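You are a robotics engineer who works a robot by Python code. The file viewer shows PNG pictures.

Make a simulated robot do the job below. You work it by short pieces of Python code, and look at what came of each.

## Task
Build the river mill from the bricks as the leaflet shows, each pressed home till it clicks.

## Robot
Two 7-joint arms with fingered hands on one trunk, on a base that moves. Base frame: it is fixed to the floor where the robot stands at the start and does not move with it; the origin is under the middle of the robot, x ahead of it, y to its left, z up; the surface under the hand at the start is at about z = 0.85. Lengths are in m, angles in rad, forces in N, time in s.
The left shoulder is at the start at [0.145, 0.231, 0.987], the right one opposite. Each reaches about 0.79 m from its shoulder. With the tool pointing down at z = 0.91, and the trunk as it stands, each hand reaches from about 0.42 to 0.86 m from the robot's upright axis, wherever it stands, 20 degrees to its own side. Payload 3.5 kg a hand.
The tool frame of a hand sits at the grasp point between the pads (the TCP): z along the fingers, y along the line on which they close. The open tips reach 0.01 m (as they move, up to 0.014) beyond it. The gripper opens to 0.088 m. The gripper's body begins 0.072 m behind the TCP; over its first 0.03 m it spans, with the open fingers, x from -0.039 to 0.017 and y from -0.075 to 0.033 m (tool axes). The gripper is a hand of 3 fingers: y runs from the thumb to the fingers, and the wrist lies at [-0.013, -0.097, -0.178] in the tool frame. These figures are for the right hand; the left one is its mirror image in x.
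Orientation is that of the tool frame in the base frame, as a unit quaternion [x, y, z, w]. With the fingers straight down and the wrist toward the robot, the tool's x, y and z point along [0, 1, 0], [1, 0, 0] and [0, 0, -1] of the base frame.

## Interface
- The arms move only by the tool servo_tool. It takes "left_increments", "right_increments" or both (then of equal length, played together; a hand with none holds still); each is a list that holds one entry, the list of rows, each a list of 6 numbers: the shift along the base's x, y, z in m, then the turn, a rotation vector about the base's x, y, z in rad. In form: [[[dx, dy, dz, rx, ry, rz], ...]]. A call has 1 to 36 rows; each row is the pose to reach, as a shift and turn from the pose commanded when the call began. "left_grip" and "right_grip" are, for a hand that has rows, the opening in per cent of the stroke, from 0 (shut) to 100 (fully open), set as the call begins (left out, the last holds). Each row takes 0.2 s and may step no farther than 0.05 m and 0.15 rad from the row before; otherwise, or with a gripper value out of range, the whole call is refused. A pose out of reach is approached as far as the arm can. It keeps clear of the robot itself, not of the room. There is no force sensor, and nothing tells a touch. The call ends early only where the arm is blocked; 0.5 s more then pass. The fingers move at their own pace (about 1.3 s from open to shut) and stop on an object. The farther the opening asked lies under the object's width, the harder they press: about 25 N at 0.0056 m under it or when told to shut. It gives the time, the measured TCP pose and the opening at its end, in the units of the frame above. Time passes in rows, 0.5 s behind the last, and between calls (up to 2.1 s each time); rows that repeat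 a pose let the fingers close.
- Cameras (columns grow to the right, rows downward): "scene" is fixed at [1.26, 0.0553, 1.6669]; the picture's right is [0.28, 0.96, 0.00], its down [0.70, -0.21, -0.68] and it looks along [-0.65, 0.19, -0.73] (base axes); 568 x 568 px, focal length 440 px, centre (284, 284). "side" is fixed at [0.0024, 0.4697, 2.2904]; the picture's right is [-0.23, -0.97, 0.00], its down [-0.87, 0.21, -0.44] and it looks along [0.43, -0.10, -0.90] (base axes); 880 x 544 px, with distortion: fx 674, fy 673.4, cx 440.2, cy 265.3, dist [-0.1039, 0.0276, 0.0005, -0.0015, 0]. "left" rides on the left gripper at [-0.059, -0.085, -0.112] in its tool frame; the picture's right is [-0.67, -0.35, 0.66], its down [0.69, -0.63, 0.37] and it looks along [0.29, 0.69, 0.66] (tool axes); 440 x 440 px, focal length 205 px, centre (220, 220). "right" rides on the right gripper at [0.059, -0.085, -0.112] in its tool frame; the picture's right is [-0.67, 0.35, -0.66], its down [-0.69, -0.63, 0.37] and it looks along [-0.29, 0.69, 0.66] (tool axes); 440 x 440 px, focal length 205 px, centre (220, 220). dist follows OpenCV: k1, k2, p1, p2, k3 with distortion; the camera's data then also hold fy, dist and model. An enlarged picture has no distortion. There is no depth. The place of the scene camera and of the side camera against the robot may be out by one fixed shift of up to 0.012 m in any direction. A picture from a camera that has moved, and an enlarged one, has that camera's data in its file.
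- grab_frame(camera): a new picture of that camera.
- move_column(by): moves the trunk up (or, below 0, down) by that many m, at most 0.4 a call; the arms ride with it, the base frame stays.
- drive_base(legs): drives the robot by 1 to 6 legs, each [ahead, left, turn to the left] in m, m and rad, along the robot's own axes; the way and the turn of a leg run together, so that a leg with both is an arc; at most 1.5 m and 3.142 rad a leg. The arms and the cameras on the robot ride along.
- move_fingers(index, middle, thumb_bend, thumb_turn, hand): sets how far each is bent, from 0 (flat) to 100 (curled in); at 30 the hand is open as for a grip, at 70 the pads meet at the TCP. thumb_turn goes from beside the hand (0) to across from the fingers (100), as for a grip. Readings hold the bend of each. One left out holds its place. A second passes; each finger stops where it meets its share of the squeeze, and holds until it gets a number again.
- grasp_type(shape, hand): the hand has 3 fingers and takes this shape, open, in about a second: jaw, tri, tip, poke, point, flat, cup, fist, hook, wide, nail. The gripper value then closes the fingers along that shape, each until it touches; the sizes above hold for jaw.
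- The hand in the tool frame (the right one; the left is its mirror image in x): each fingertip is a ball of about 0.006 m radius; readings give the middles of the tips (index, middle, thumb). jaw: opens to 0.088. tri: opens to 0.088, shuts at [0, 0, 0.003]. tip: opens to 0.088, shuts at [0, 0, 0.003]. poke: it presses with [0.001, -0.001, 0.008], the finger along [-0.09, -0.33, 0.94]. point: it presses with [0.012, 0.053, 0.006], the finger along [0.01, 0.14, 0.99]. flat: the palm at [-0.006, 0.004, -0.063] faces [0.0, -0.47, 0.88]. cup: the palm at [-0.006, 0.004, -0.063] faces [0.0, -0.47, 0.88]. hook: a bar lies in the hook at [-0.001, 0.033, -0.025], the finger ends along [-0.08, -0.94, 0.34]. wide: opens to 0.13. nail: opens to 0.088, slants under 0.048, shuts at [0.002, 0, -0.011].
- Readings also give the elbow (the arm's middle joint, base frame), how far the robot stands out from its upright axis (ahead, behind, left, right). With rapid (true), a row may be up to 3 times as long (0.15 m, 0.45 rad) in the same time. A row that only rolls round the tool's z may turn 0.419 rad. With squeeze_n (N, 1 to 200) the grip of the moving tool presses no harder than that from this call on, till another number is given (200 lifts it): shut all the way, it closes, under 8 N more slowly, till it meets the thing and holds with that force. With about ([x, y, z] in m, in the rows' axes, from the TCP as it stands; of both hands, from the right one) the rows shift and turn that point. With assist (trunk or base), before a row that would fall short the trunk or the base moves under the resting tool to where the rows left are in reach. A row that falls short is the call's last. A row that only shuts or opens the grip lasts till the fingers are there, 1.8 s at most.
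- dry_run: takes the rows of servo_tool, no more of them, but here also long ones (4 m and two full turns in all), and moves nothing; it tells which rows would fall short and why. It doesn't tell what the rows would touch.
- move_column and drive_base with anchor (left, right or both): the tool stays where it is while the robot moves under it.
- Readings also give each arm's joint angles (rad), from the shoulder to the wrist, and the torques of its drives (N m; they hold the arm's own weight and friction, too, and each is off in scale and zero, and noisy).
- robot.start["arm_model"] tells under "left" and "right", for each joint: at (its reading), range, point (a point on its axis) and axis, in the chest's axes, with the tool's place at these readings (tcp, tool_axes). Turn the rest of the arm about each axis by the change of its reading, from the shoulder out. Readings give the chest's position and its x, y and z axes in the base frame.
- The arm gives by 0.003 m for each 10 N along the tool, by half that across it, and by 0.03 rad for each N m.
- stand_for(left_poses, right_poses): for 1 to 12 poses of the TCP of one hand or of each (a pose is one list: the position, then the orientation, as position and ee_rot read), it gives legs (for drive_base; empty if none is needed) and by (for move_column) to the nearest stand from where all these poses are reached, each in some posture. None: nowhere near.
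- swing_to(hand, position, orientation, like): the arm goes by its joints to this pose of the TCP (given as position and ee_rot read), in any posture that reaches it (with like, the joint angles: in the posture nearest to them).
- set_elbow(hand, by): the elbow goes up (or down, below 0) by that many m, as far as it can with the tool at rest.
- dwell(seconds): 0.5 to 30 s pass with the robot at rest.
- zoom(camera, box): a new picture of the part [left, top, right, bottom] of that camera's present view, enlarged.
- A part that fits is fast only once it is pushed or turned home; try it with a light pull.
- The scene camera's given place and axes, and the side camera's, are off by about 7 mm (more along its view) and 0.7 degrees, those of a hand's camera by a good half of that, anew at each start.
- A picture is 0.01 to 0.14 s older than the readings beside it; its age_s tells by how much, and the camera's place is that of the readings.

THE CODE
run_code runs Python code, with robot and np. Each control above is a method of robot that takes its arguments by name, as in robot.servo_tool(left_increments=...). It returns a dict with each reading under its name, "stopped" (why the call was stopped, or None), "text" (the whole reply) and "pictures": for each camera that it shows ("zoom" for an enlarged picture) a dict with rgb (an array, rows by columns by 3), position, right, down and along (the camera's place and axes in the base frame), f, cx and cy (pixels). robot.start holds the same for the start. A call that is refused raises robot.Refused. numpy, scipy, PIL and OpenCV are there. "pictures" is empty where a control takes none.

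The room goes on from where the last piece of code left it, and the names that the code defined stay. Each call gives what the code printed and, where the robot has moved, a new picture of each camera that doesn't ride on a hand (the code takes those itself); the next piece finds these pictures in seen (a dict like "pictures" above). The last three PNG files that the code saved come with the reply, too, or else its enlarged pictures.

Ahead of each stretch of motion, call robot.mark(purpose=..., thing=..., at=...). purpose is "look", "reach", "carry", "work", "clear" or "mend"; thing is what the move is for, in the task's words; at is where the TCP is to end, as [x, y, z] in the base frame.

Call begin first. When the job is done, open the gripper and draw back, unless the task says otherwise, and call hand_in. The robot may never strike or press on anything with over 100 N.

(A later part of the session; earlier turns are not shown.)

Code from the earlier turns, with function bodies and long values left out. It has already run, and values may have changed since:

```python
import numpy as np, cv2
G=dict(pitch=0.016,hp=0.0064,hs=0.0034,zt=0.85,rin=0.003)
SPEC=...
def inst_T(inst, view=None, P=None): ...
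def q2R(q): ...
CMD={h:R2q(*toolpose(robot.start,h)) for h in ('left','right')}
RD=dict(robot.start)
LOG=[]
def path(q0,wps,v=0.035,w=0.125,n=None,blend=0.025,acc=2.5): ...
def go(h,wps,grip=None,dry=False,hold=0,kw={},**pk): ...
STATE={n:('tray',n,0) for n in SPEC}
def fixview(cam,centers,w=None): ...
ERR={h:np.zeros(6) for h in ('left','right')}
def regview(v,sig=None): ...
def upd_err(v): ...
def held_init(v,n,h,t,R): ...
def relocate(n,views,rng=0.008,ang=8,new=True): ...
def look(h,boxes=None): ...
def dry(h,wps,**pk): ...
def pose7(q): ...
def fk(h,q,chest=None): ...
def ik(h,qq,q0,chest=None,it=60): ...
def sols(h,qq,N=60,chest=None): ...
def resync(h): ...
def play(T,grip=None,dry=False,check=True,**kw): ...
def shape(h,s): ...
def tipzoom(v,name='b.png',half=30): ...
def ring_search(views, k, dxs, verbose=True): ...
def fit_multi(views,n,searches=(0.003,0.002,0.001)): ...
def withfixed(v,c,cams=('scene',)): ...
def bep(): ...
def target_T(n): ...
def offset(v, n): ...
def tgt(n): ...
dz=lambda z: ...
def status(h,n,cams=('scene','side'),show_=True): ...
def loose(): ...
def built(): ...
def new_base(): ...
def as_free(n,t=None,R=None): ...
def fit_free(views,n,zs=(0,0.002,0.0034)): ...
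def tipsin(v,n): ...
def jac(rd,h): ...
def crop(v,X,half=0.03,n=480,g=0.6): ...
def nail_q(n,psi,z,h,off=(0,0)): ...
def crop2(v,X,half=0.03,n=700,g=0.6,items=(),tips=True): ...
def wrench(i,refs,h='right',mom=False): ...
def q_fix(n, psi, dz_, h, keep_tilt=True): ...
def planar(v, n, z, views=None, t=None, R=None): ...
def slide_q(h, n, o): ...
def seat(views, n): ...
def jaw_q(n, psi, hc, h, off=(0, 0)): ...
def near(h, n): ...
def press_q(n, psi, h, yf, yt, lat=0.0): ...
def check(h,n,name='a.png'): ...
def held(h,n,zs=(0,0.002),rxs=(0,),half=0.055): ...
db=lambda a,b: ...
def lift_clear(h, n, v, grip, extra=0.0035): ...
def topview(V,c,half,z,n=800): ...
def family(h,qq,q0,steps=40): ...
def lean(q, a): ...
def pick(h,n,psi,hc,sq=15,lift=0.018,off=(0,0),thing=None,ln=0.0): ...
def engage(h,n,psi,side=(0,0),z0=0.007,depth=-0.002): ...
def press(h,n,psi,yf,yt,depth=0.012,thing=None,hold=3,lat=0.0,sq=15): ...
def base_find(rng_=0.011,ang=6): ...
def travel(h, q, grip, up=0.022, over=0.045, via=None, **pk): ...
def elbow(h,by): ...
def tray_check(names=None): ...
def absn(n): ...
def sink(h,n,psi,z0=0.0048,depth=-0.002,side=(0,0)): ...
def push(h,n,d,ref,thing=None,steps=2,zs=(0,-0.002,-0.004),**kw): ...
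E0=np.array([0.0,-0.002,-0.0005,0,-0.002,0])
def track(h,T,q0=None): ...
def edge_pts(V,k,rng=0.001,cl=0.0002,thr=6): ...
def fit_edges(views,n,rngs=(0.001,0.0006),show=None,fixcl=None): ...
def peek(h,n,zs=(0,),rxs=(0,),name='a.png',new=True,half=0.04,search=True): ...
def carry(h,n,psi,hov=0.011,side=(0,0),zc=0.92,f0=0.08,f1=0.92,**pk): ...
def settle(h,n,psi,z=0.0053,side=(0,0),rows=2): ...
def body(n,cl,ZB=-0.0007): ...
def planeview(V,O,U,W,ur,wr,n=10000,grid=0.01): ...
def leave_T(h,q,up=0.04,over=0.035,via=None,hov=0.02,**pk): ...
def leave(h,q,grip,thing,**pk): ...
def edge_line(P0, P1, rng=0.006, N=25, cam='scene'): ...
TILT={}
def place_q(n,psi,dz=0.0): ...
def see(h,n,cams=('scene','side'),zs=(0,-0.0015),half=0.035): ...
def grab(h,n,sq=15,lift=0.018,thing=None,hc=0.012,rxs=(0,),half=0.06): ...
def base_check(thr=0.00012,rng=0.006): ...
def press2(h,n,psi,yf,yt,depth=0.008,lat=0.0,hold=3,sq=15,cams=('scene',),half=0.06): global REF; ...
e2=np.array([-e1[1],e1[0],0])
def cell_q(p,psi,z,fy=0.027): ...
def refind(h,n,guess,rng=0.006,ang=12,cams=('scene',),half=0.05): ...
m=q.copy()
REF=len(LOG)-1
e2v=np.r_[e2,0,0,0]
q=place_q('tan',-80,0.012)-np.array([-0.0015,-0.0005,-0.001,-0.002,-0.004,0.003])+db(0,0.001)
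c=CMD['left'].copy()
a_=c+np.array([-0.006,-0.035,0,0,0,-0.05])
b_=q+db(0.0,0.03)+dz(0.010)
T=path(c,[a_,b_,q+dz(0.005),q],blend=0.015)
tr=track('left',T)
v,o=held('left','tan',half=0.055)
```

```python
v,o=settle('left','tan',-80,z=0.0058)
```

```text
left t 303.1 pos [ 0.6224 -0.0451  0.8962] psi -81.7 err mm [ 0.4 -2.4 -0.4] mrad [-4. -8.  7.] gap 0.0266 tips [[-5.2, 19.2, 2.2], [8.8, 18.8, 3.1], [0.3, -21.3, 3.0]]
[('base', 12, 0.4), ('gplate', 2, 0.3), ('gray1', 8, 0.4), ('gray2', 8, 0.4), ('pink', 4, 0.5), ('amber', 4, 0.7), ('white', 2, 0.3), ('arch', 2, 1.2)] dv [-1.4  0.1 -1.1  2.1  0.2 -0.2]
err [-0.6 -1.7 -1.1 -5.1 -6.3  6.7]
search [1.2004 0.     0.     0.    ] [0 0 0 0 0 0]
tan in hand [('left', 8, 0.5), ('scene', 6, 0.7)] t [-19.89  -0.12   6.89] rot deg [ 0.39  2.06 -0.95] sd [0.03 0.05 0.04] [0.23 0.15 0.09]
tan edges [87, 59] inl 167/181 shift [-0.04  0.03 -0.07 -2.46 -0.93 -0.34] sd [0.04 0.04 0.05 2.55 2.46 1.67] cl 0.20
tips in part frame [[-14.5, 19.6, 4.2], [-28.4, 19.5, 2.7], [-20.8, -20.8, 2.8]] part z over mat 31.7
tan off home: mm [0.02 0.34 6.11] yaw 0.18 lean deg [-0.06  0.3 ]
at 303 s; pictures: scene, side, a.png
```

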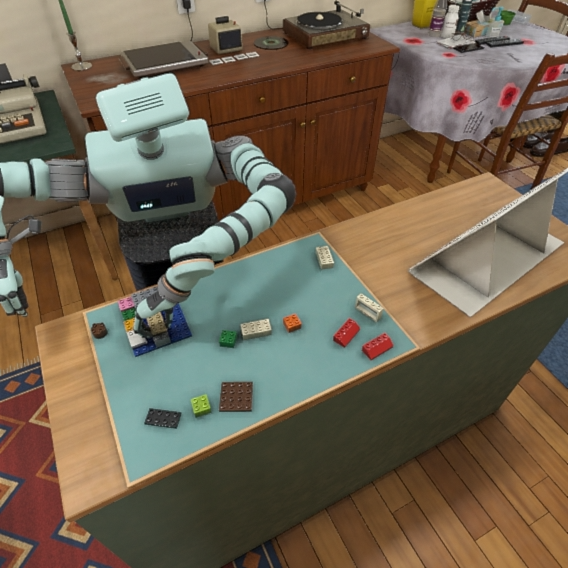

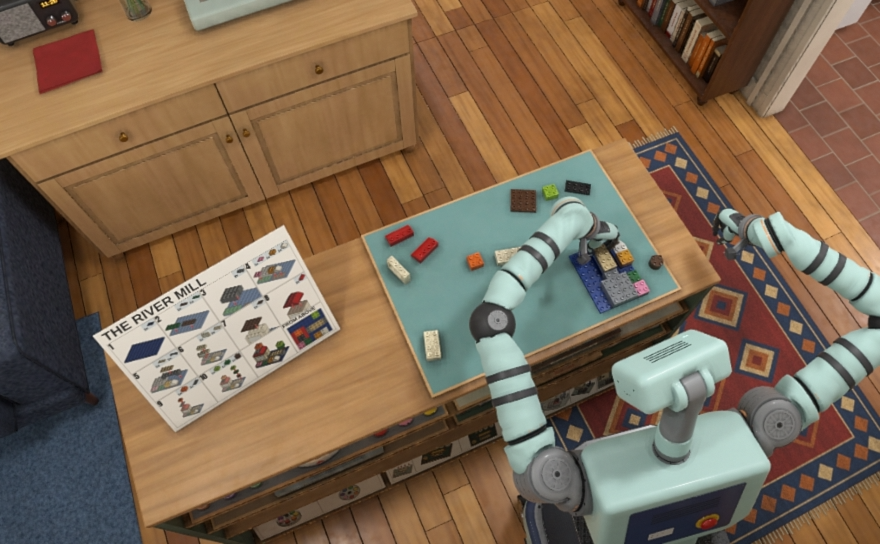

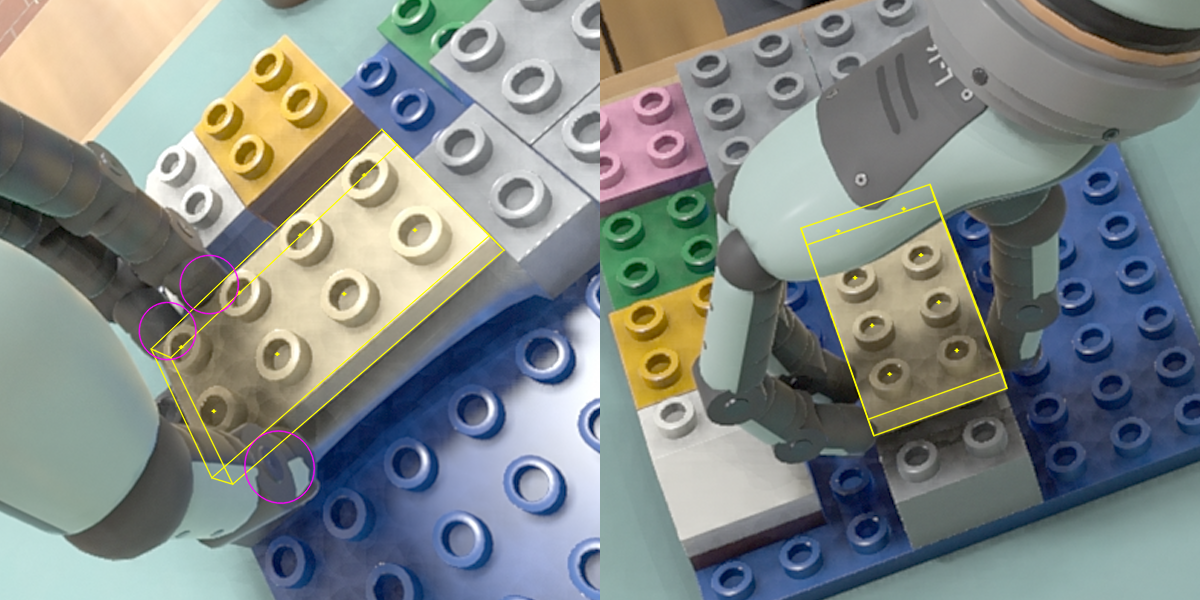

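```python
TILT['tan']=(0,-0.008); REF=len(LOG)-1; q=place_q('tan',-80,0)-ERR['left']
play({'left':np.array([q+dz(0.0049),q+dz(0.003),q+dz(0.0005)])}); print('force',wrench(len(LOG)-1,[REF],'left')[0])
base_check(); v=peek('left','tan',zs=(0,-0.001),new=False,half=0.055); o=offset(v,'tan')
```

```text
left t 304.1 pos [ 0.6232 -0.0455  0.8916] psi -82.0 err mm [ 1.2 -2.3  0.5] mrad [-4. -5.  6.] gap 0.0284 tips [[-5.9, 18.6, 2.8], [8.8, 18.8, 3.1], [0.4, -19.7, 1.3]]
force [ 0.7  1.6 -3.8]
base moved mm [-0.02  0.04] deg 0.00 n 38 res 0.2 same
[('base', 13, 0.6), ('gplate', 2, 0.3), ('gray1', 8, 0.4), ('gray2', 8, 0.3), ('pink', 4, 0.3), ('amber', 4, 1.0), ('white', 1, 0.3), ('arch', 2, 1.2)] dv [-1.8  0.4  0.4  0.2  2.9  0.1]
err [-0.8 -1.2  0.1 -5.  -2.9  2.6]
search [ 7.838e-01 -6.000e-04  1.500e-03  3.490e-02] [ 0.     0.    -0.001  0.     0.     0.   ]
tan in hand [('left', 8, 0.6), ('scene', 3, 0.6)] t [-19.88   0.37   4.52] rot deg [ 0.83 -0.47 -0.82] sd [0.04 0.06 0.06] [0.25 0.17 0.11]
tan edges [86, 60] inl 161/175 shift [-0.04  0.01 -0.07 -1.74 -0.38 -1.11] sd [0.04 0.05 0.07 2.67 2.67 1.89] cl 0.20
tips in part frame [[-13.6, 18.5, 2.0], [-28.3, 19.0, 1.8], [-20.7, -19.7, 2.9]] part z over mat 29.8
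tan off home: mm [-0.1   0.17  4.14] yaw -0.34 lean deg [ 2.22 -0.56]
at 304 s; pictures: scene, side, a.png
```

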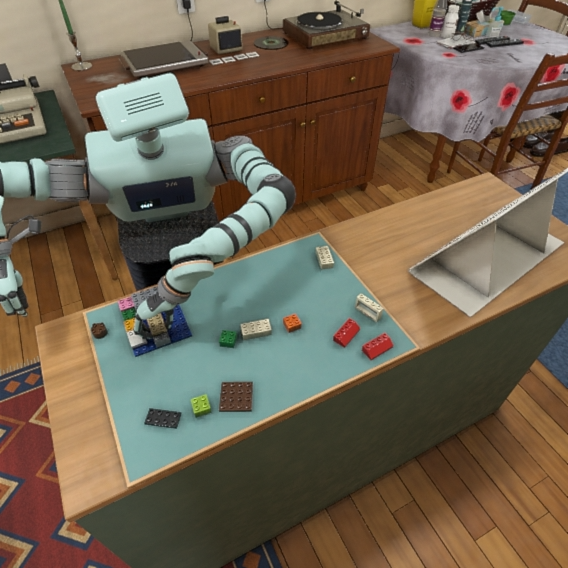

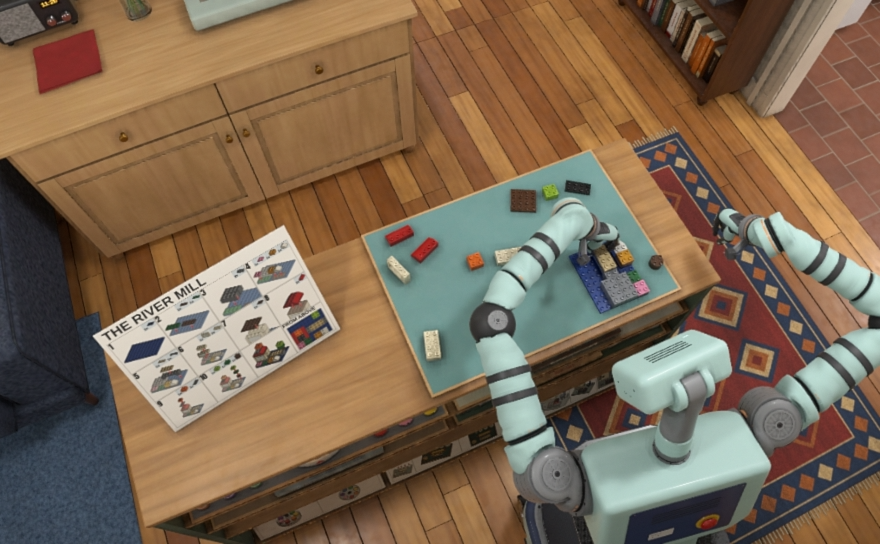

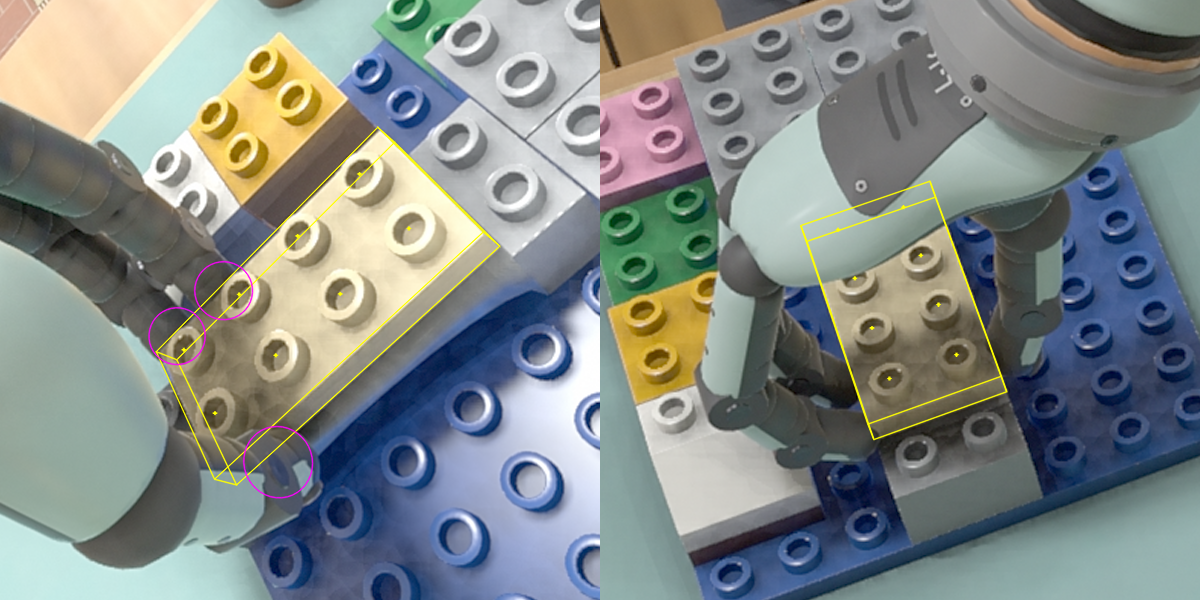

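```python
TILT.pop('tan'); t,R=inst_T(STATE['tan'],v); c=CMD['left'].copy(); ER=np.array([-0.0018,-0.001,-0.0005,0.0,-0.003,0.002])
qp,g=press_q('tan',10,'left',0.024,-0.008); qp=qp-ER; print(qp.round(4),g)
robot.mark(purpose='work',thing='tan 2x4 plate',at=[float(x) for x in (qp+dz(-0.005))[:3]])
m=qp+dz(0.012); w=c.copy(); w[2]=m[2]+0.002
T=np.vstack([c+dz(0.001),c+dz(0.005),c+dz(0.016),path(c+dz(0.016),[w,m],blend=0.004,w=0.14)]); tr=track('left',T); print(len(T),min(m_ for _,e,m_,j in tr))
play({'left':T},{'left':40})
base_check(); as_free('tan',target_T('tan')[0]+[0,0,0.0035],target_T('tan')[1]); v,o=see('left','tan',cams=('scene',),zs=(0,-0.0007,0.0007),half=0.05); upd_err(v)
```

```text
[ 0.6116 -0.0474  0.9037  0.      0.003   0.1622] 22.033898305084744
18 0.18236330477634244
left t 308.0 pos [ 0.6111 -0.0489  0.9141] psi 9.2 err mm [-0.5 -1.5 -1.6] mrad [-1. -5. -1.] gap 0.0356 tips [[-5.6, 23.5, 3.3], [10.9, 24.2, 2.3], [1.0, -24.3, 1.4]]
base moved mm [-0.21  0.42] deg 0.17 n 52 res 0.3 NEW
[('base', 10, 0.5), ('gplate', 1, 20.7), ('gray1', 6, 0.6), ('gray2', 4, 0.4), ('pink', 1, 2.1), ('amber', 4, 0.6), ('white', 2, 0.5), ('arch', 4, 1.0), ('lime', 3, 0.5), ('green', 1, 1.4)] dv [-2.2  0.4  0.1 -2.4  0.6  0.3]
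err [-0.5 -1.4 -1.9  0.7 -3.2 -1.2]
score 0.58 [('left', 7, 0.2)]
tan edges [99, 57] inl 173/177 shift [ 0.04  0.03 -0.02  0.06 -0.83 -0.69] sd [0.05 0.04 0.08 3.15 2.12 1.08] cl 0.20
tan off home: mm [-0.01  0.14  4.03] yaw -0.23 lean deg [ 2.39 -0.3 ]
tips in part frame [[31.8, -8.8, 24.5], [32.5, 7.7, 25.4], [-16.0, -2.1, 24.3]] part z over mat 29.7
at 308 s; pictures: scene, side, a.png
```

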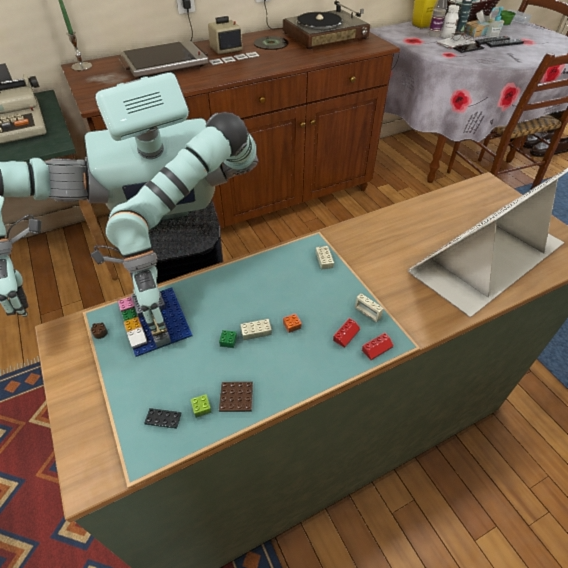

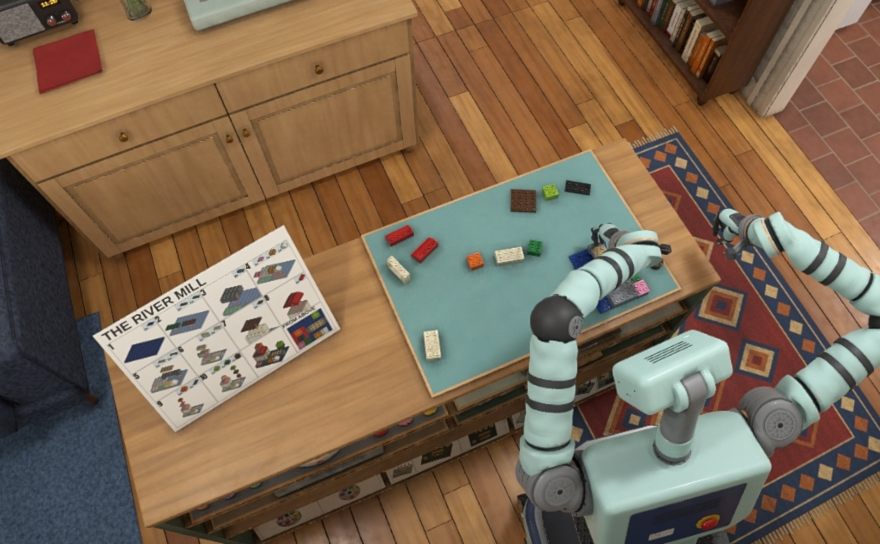

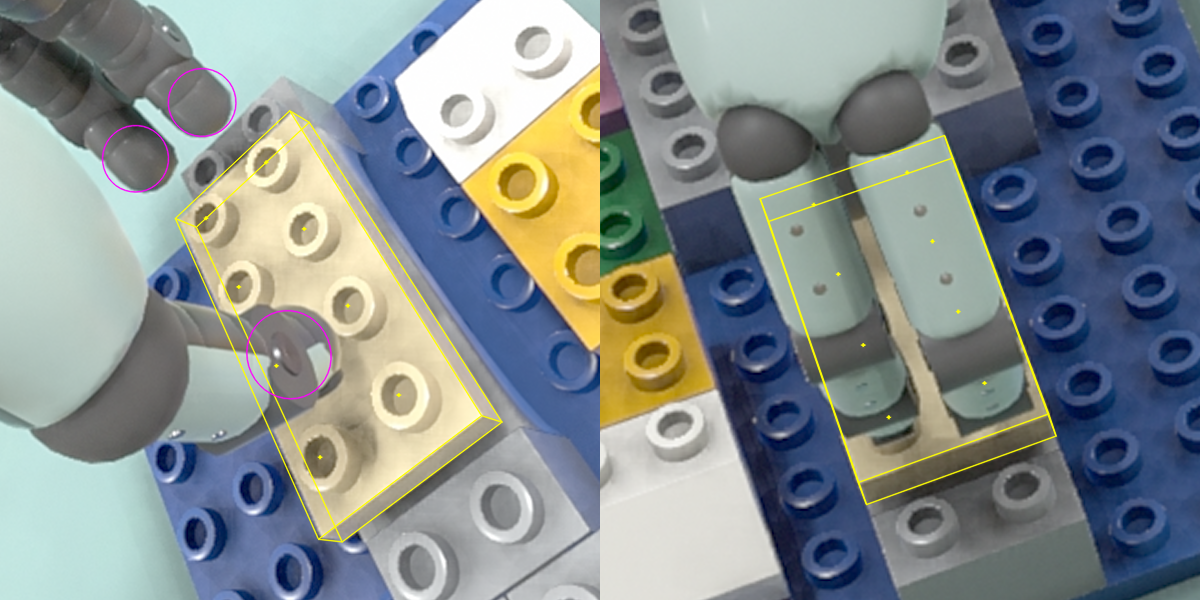

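```python
REF=len(LOG)-1; q,g=press_q('tan',10,'left',0.024,-0.024,lat=0.001); q=q-ERR['left']; c=CMD['left'].copy(); m=q+dz(0.008)
play({'left':np.array([m,q+dz(0.004),q+dz(0.001),q+dz(-0.001)])}); print('force',wrench(len(LOG)-1,[REF],'left')[0])
base_check(); t,R=target_T('tan'); as_free('tan',t+[0,0,0.003],R); v,o=see('left','tan',cams=('scene',),zs=(0,-0.0007,0.0007),half=0.05)
```

```text
left t 309.3 pos [ 0.6018 -0.0485  0.9051] psi 9.7 err mm [-0.2 -1.7  1. ] mrad [-0. -8.  0.] gap 0.0355 tips [[-4.5, 23.5, 3.9], [9.9, 23.0, 3.1], [1.0, -24.3, 1.4]]
force [-0.9  1.7 -7.9]
base moved mm [0.01 0.  ] deg -0.00 n 53 res 0.3 same
[('base', 9, 0.5), ('gplate', 2, 9.9), ('gray1', 6, 0.4), ('gray2', 6, 0.6), ('pink', 1, 2.1), ('amber', 4, 0.7), ('white', 2, 0.4), ('arch', 3, 1.1), ('lime', 2, 0.7)] dv [-0.5  0.3 -0.9 -0.9  0.7  0.9]
err [-1.2 -2.5  1.7 -0.9 -9.   0.7]
score 0.35 [('left', 4, 0.1)]
tan edges [89, 48] inl 145/152 shift [ 0.   -0.11  0.13 -2.88 -0.24 -1.51] sd [0.08 0.06 0.09 3.85 3.38 1.62] cl 0.20
tan off home: mm [0.03 0.03 3.51] yaw -0.03 lean deg [ 3.24 -1.53]
tips in part frame [[21.8, -6.0, 16.6], [21.2, 8.4, 16.9], [-26.1, -0.6, 16.0]] part z over mat 29.1
at 309 s; pictures: scene, side, a.png
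```

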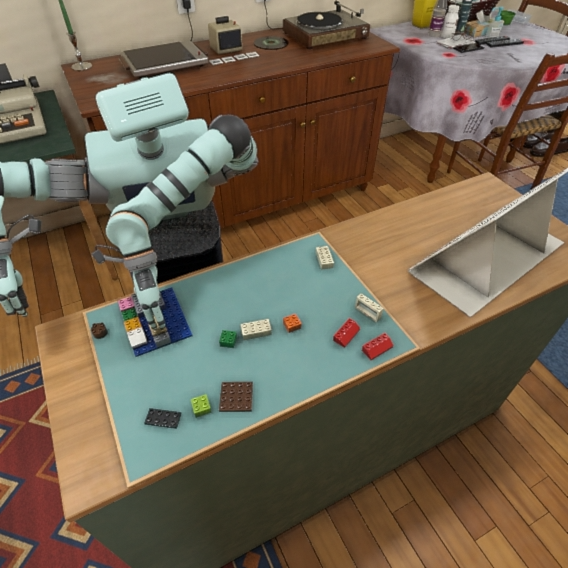

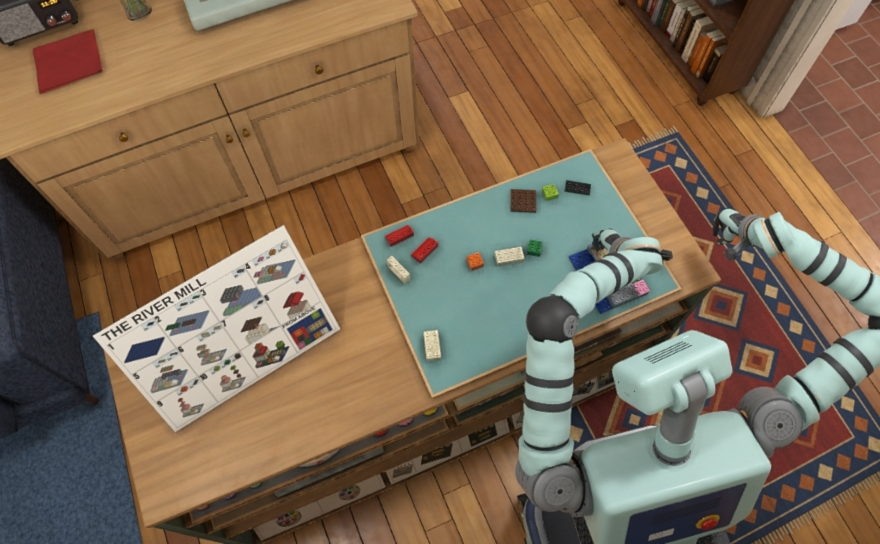

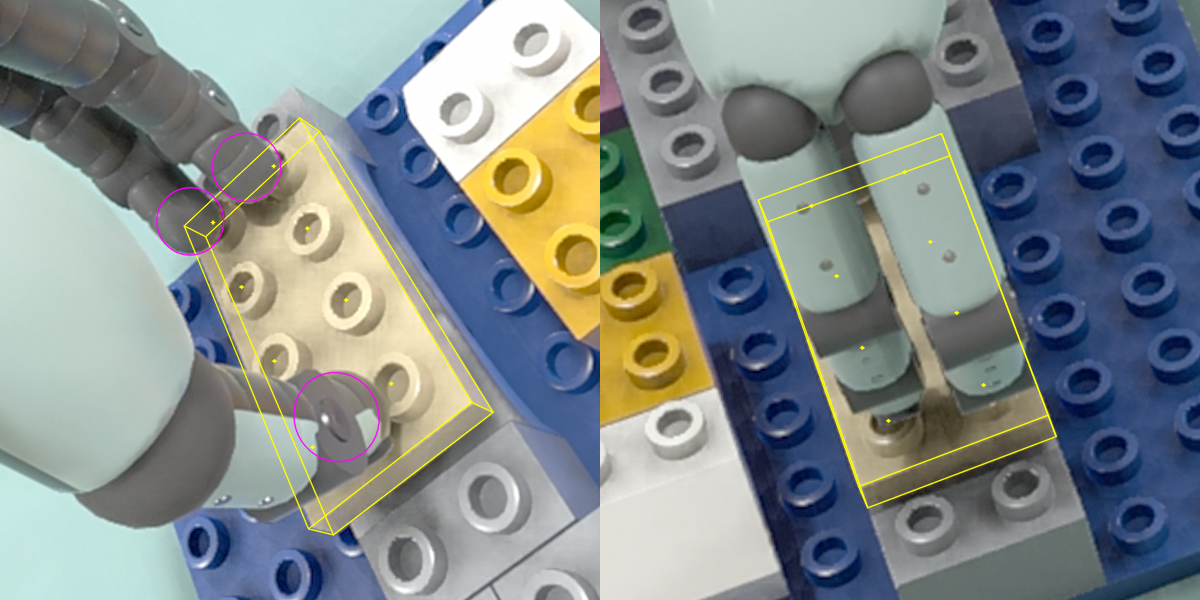

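```python
def pivot(c,ang,pt):
    # leans the hand by ang (toward the fingers' side) about the tool point pt
    q=lean(c,ang); q[:3]+=q2R(c)@pt-q2R(q)@pt; return q
c=CMD['left'].copy(); q=pivot(c,-0.10,np.array([0.002,0.0233,0.0035]))+dz(0.0005); q[:3]+=db(0.001,0.0005)[:3]
play({'left':np.array([c+(q-c)*0.4,c+(q-c)*0.75,q])}); print('force',wrench(len(LOG)-1,[REF],'left')[0])
base_check(); t,R=target_T('tan'); as_free('tan',t+[0,0,0.003],R); v,o=see('left','tan',cams=('scene',),zs=(0,-0.0007,0.0007),half=0.05)
```

```text
left t 310.4 pos [ 0.5993 -0.0484  0.9057] psi 9.6 err mm [-3.4 -2.2  3.5] mrad [-2.  7. -1.] gap 0.0336 tips [[-4.9, 24.2, 4.4], [10.5, 23.9, 4.7], [0.2, -25.0, 2.6]]
force [-1.9 -0.7 -8.8]
base moved mm [0.02 0.01] deg -0.00 n 53 res 0.3 same
[('base', 11, 0.9), ('gplate', 3, 1.2), ('gray1', 6, 0.7), ('gray2', 5, 0.5), ('pink', 1, 1.6), ('amber', 4, 1.0), ('white', 2, 0.6), ('arch', 3, 1.7)] dv [-1.3  1.1  0.3 -1.6  0.2  0.9]
err [-2.4 -2.4  2.4  0.6  6.8  0.3]
score 0.38 [('left', 3, 0.0)]
tan edges [85, 58] inl 145/156 shift [ 0.08  0.1  -0.05  2.23  6.28  0.83] sd [0.08 0.05 0.08 4.06 3.27 1.46] cl 0.20
tan off home: mm [-0.14  0.    2.36] yaw -0.02 lean deg [ 0.36 -1.26]
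tips in part frame [[23.2, -5.6, 17.0], [22.9, 9.8, 16.3], [-25.9, -0.7, 13.9]] part z over mat 28.0
at 310 s; pictures: scene, side, a.png
```

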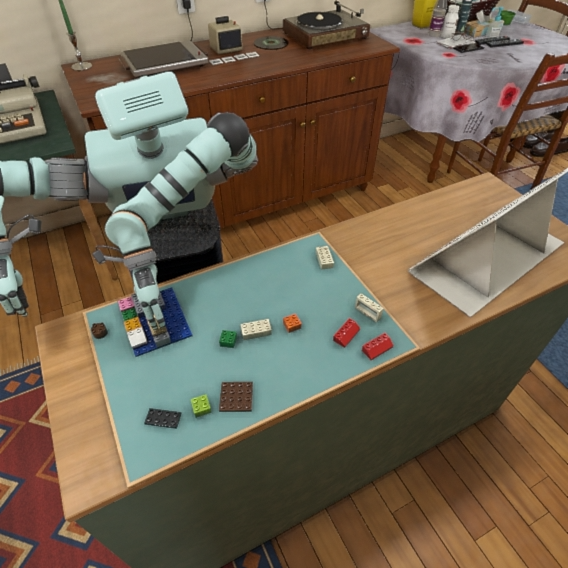

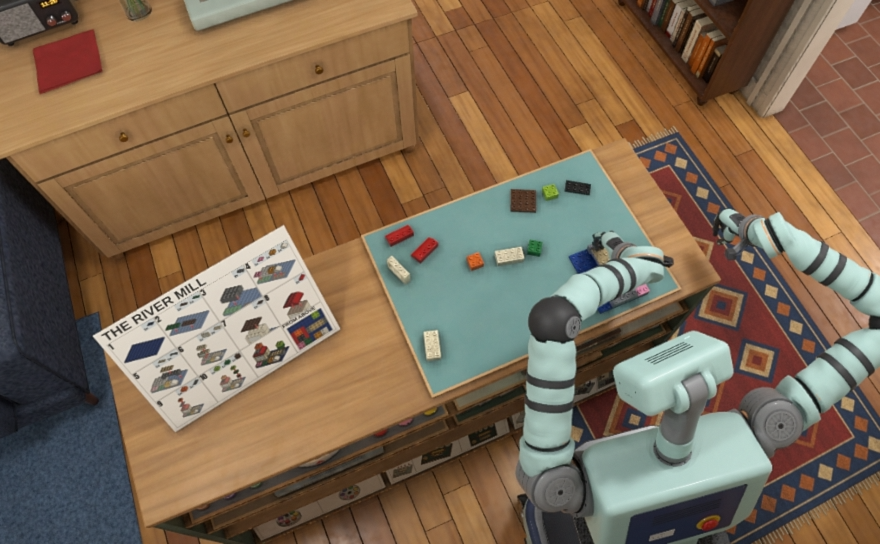

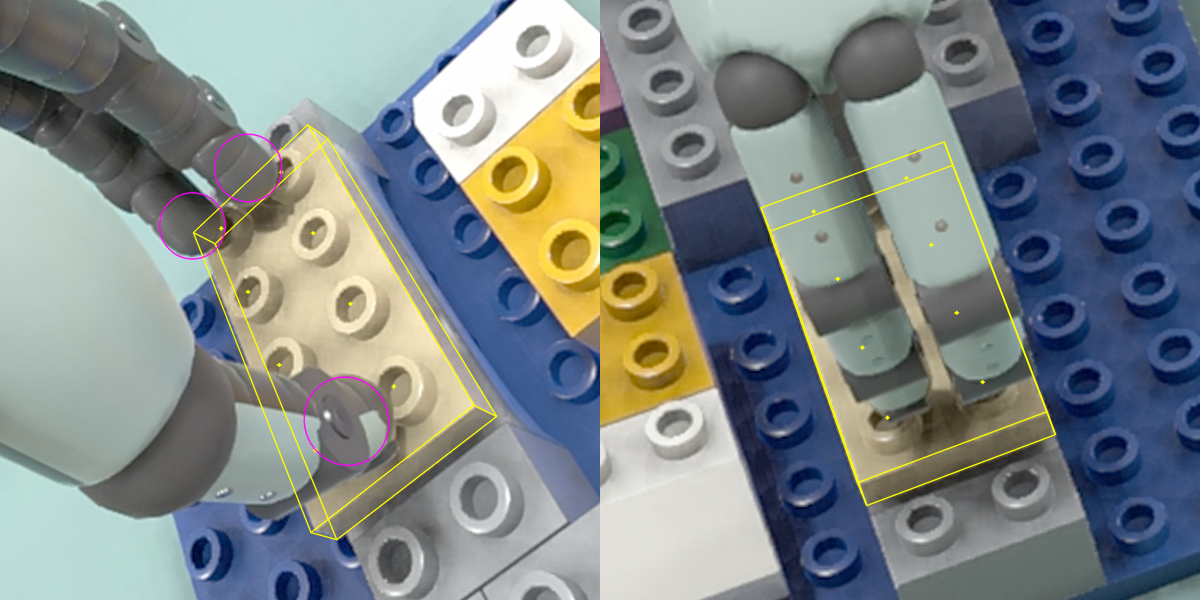

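```python
def shove(h,n,d,side=(0,0),cams=('scene',),half=0.05,ang=0.0):
    c=CMD[h].copy(); q=lean(c,ang)+dz(-d)+db(*side)
    play({h:np.array([c+(q-c)*0.55,q])}); print('force',wrench(len(LOG)-1,[REF],h)[0])
    base_check(); t,R=target_T(n); as_free(n,t,R); return see(h,n,cams=cams,zs=(0,0.001,0.002,0.003),half=half)
v,o=shove('left','tan',0.008,side=(0,0.0005))
```

```text
left t 311.3 pos [ 0.6001 -0.0492  0.9014] psi 9.7 err mm [-2.5 -3.5  7.2] mrad [-1.  2.  0.] gap 0.0377 tips [[-5.4, 24.0, 3.3], [9.0, 24.0, 3.5], [0.5, -25.0, 1.5]]
force [ -3.5   1.4 -19.1]
base moved mm [0.05 0.02] deg -0.00 n 53 res 0.3 same
[('base', 11, 0.8), ('gplate', 3, 0.8), ('gray1', 6, 0.5), ('gray2', 5, 0.7), ('pink', 1, 1.9), ('amber', 4, 1.0), ('white', 2, 0.9), ('arch', 3, 1.5)] dv [-0.4  1.2 -0.6 -0.6  0.3  0.2]
err [-2.4 -2.7  7.4 -1.   1.4 -0.5]
score 0.42 [('left', 4, 0.1)]
tan edges [85, 59] inl 140/159 shift [ 0.2   0.09 -0.23 -3.31 -2.94 -2.54] sd [0.09 0.07 0.1  3.52 3.19 1.57] cl 0.20
tan off home: mm [0.13 0.13 0.1 ] yaw -0.10 lean deg [-0.7  -0.08]
tips in part frame [[23.0, -6.4, 17.0], [23.0, 8.0, 16.7], [-26.0, -0.6, 14.7]] part z over mat 25.7
at 311 s; pictures: scene, side, a.png
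```

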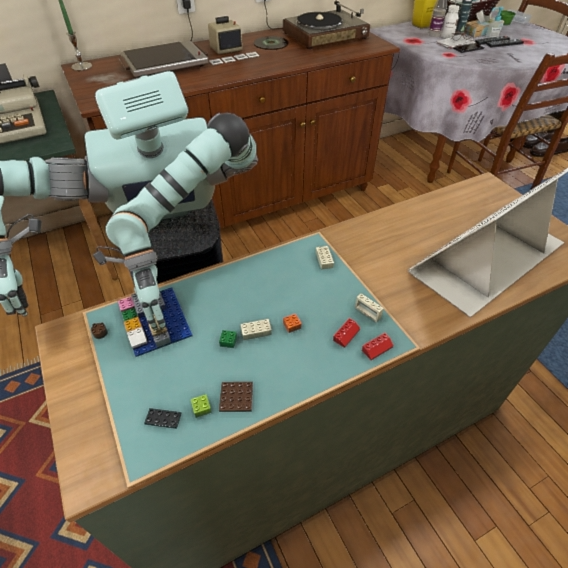

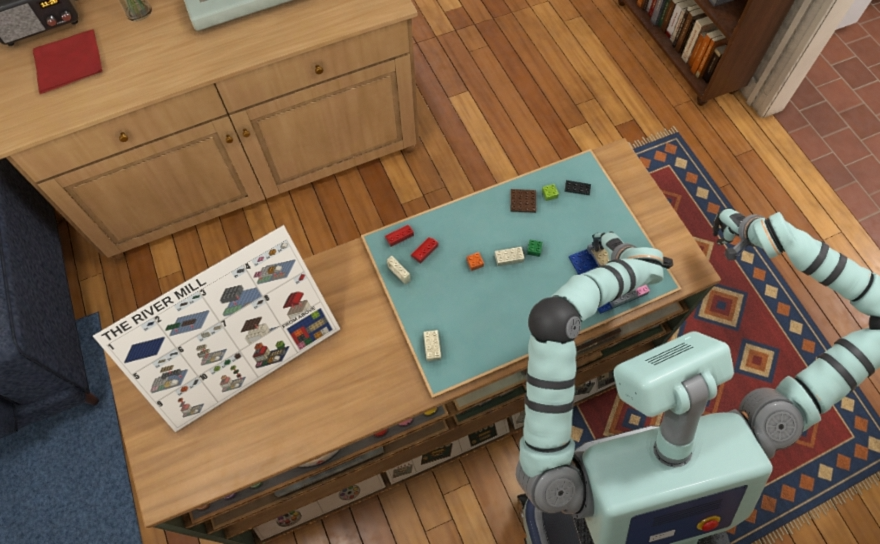

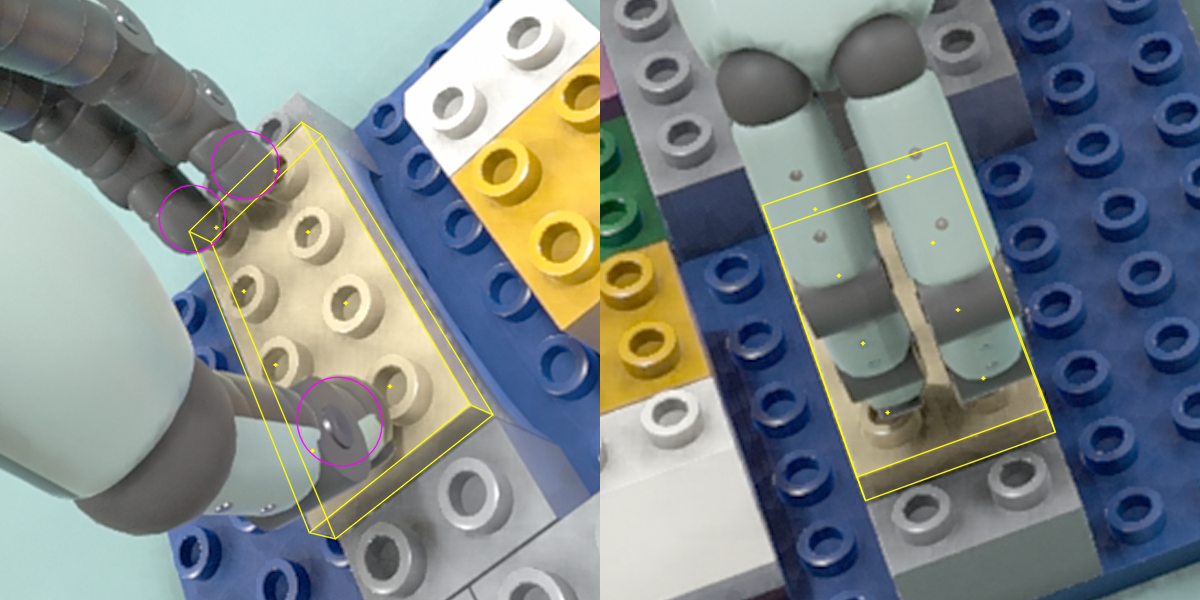

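```python
v,o=shove('left','tan',0.003,ang=0.025)
```

```text
left t 312.2 pos [ 0.6    -0.0493  0.9009] psi 9.6 err mm [-2.6 -3.6  9.7] mrad [-5. -8. -1.] gap 0.0346 tips [[-4.4, 23.7, 4.1], [8.8, 21.0, 3.6], [-1.4, -24.0, 2.2]]
force [ -5.2   2.5 -24.9]
base moved mm [0.09 0.03] deg 0.00 n 53 res 0.3 same
[('base', 11, 0.7), ('gplate', 2, 0.8), ('gray1', 6, 0.7), ('gray2', 5, 0.5), ('pink', 1, 1.8), ('amber', 4, 0.8), ('white', 2, 0.7), ('arch', 3, 1.3)] dv [-1.6  0.7 -1.1 -2.6  0.2  0.8]
err [-2.6 -2.7 10.  -6.5 -7.6 -1.5]
score 0.39 [('left', 3, 0.0)]
tan edges [91, 54] inl 141/158 shift [-0.08 -0.15  0.15 -1.55 -3.47 -1.82] sd [0.07 0.05 0.07 3.58 2.84 1.42] cl 0.20
tan off home: mm [ 0.1   0.12 -0.14] yaw -0.14 lean deg [-0.09 -0.45]
tips in part frame [[22.4, -5.4, 15.8], [19.7, 7.8, 15.9], [-25.3, -2.5, 14.0]] part z over mat 25.5
at 312 s; pictures: scene, side, a.png
```

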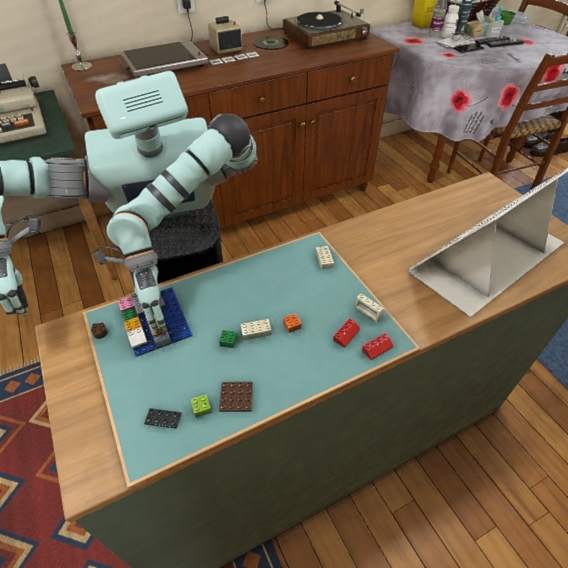

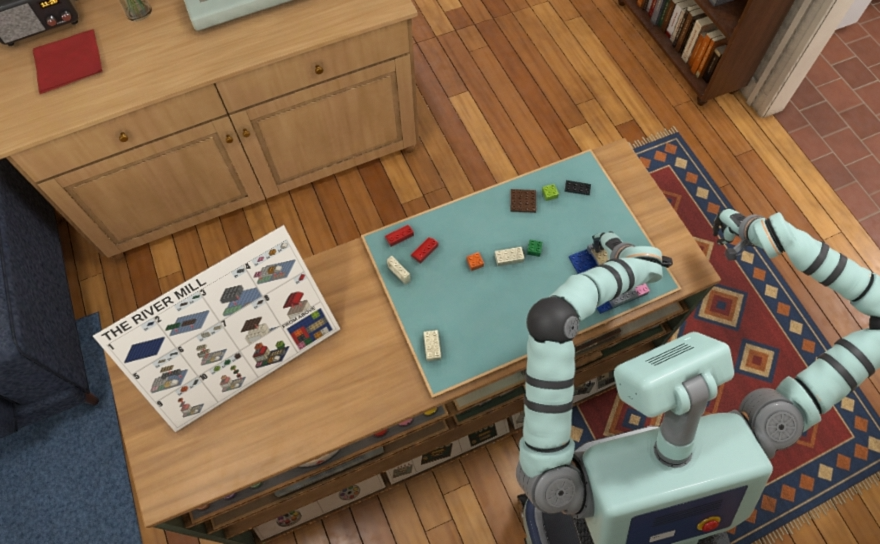

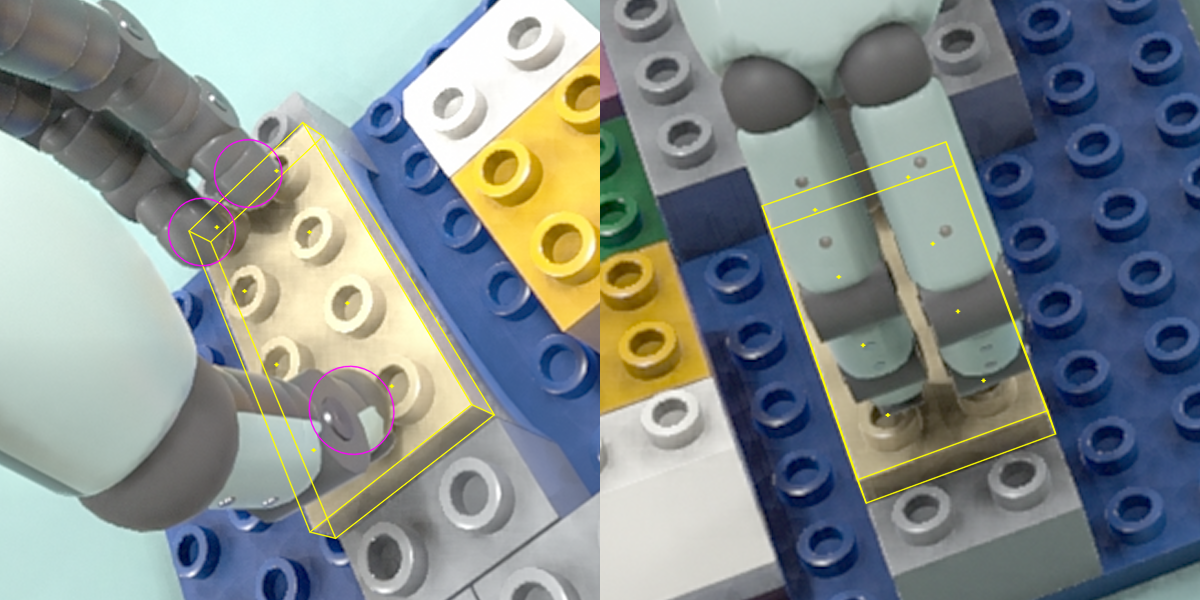

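```python
STATE['tan']=('on','tan',bep())
def onward(h,q,grip,thing,up=0.035,over=0.03,hov=0.02,via=None,**pk):
    # from a press on top: unload and rise, opening on the way
    c=CMD[h].copy(); T=path(c,[c+dz(up)]+(via or [])+[q+dz(hov+over),q+dz(hov)],blend=0.015,**pk); T=np.vstack([c+dz(0.008),T[np.argmax(T[:,2]>c[2]+0.014):]]); tr=track(h,T)
    print('rows',len(T),'elbow min %.2f'%min(e[2] for _,e,m,j in tr),'margin %.2f'%min(m for _,e,m,j in tr)); robot.mark(purpose='reach',thing=thing,at=[float(x) for x in q[:3]])
    play({h:T},{h:grip}); print(RD[h+'_elbow'])
def verify(*ns):
    base_check()
    for n in ns:
        c=target_T(n)[0]+[0,0,SPEC[n][2]*G['hp']]; seat([fixview('scene',[c]),fixview('side',[c])],n)
q=jaw_q('cream1',-3,0.0125,'left')-E0
onward('left',q,48,'cream 2x4 brick',up=0.038)
verify('tan','pink','white'); v=near('left','cream1')
```

```text
rows 11 elbow min 1.14 margin 0.31
left t 314.8 pos [0.6658 0.1622 0.893 ] psi -2.9 err mm [-1.3 -0.9 -1.7] mrad [ 3. -5.  0.] gap 0.0419 tips [[-4.3, 26.7, 3.8], [9.3, 27.4, 2.5], [-0.2, -27.9, 2.2]]
[0.3696, 0.3646, 1.139]
base moved mm [0.29 0.45] deg -0.01 n 72 res 0.2 NEW
tan seat: z 0.06 +- 0.04 lean [0.14 0.02] res [0.  0.5 0.3 0.6 0.4 0.2 0.3 0.2 0.2 0.2 0.1 0.4 0.5 0.5 0.3 0.5]
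pink seat: z 0.01 +- 0.06 lean [0.15 0.01] res [0.2 0.3 0.7 0.4 0.2 0.6 0.4 0.1]
white seat: z 0.04 +- 0.08 lean [ 0.04 -0.15] res [0.1 0.  0.1 0. ]
[('big', 12, 0.3), ('orange', 4, 0.2), ('lime', 4, 0.2), ('green', 4, 0.1)] dv [ 0.4  0.  -1.6 -1.5  0.8  1. ]
err [-0.8 -1.9 -2.1  3.2 -3.8  1.1]
cream1 coarse [0.7474 0.     0.     0.    ] [('left', 6, np.float64(0.3)), ('scene', 2, np.float64(1.0))] [ 0.6672  0.1622 -1.6229]
moved [ 0.   0.  -0.8]
tips in part frame [[5.2, 25.9, 31.1], [-8.4, 26.6, 32.5], [1.2, -28.7, 32.7]] part z over mat 0.0
at 315 s; pictures: scene, side, a.png
```

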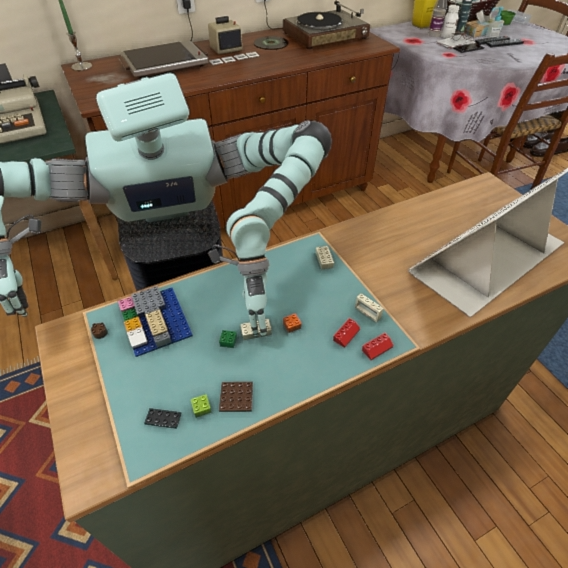

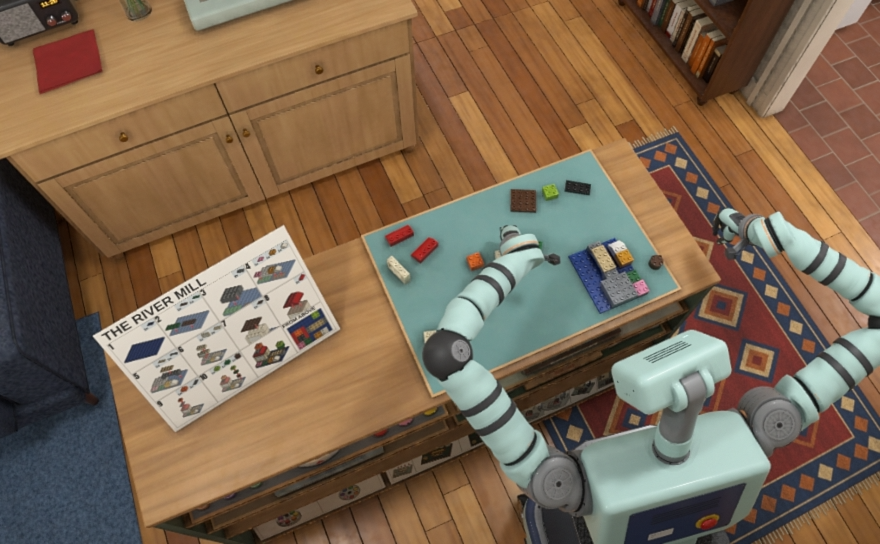

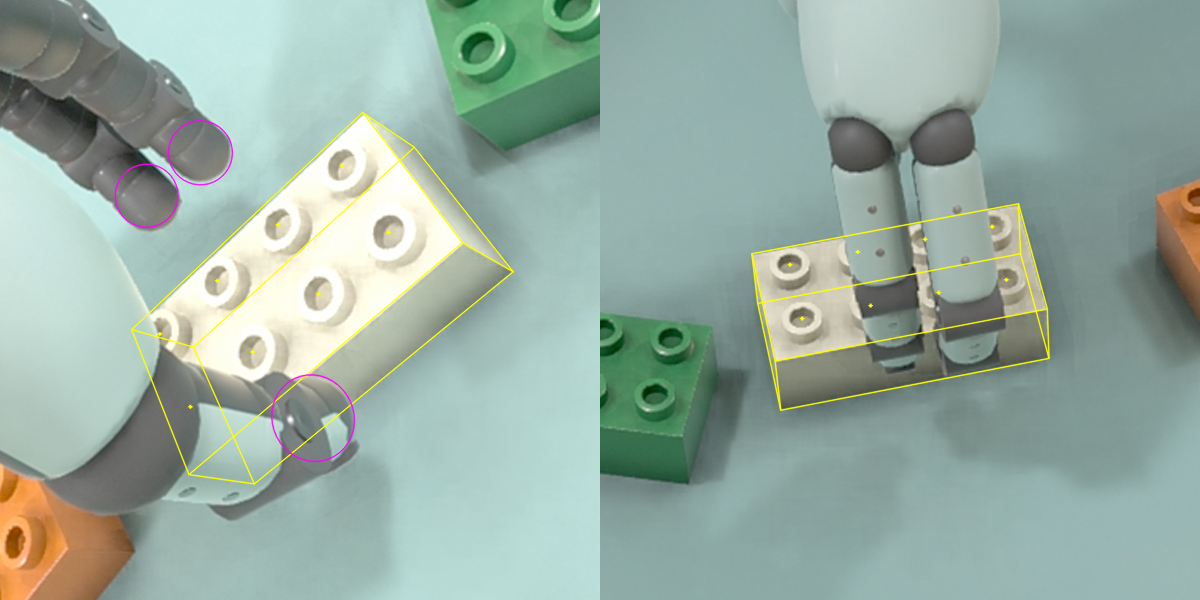

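```python
def descend(h,n,psi,hc,off=(0,0),ln=0.0):
    q=lean(jaw_q(n,psi,hc,h,off),ln)-ERR[h]; c=CMD[h].copy(); m=q.copy(); m[2]=q[2]+0.7*(c[2]-q[2]); go(h,[m,q],n=3,blend=0)
descend('left','cream1',-3,0.0135); v=grab('left','cream1',sq=18,thing='cream 2x4 brick',lift=0.026)
```

```text
left t 315.7 pos [0.668  0.1632 0.8765] psi -2.9 err mm [ 0.   0.1 -0.8] mrad [ 6. -7.  2.] gap 0.0419 tips [[-4.3, 26.7, 3.8], [9.3, 27.4, 2.5], [-0.2, -27.9, 2.2]]
left t 316.8 pos [0.6679 0.1631 0.8767] psi -2.9 err mm [-0.1  0.  -0.6] mrad [ 6. -7.  2.] gap 0.0265 tips [[-5.2, 18.1, 2.7], [9.4, 17.0, 3.4], [0.1, -22.1, 2.4]]
[('big', 11, 0.4), ('orange', 4, 0.2), ('lime', 4, 0.3), ('green', 4, 0.2)] dv [-2.   0.5 -0.3 -2.1  2.3  0.1]
left t 317.9 pos [0.6679 0.1614 0.9021] psi -2.9 err mm [-0.1 -1.7 -1.2] mrad [9. 5. 2.] gap 0.0229 tips [[-6.0, 17.0, 2.3], [10.5, 18.0, 3.7], [0.3, -20.5, 2.2]]
[('big', 14, 0.5), ('black', 3, 0.8), ('orange', 4, 0.6), ('lime', 4, 0.4), ('green', 4, 0.2)] dv [-1.9 -0.4 -1.1  1.6  1.3  0.3]
err [-0.6 -2.7 -1.1  7.5  2.6  3.1]
search [ 5.307e-01  0.000e+00 -3.000e-04  0.000e+00] [0 0 0 0 0 0]
cream1 in hand [('left', 5, 0.8), ('scene', 3, 2.2)] t [-0.14 -1.46 18.41] rot deg [ 0.38 -1.02  0.61] sd [0.08 0.15 0.07] [0.34 0.18 0.11]
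cream1 edges [87, 76] inl 170/186 shift [ 0.02  0.04 -0.07 -1.94  1.45 -0.05] sd [0.04 0.06 0.04 2.5  1.69 1.25] cl 0.20
tips in part frame [[6.0, 18.4, 16.0], [-10.6, 19.2, 15.0], [0.2, -19.2, 16.0]] part z over mat 26.2
at 318 s; pictures: scene, side, a.png
```

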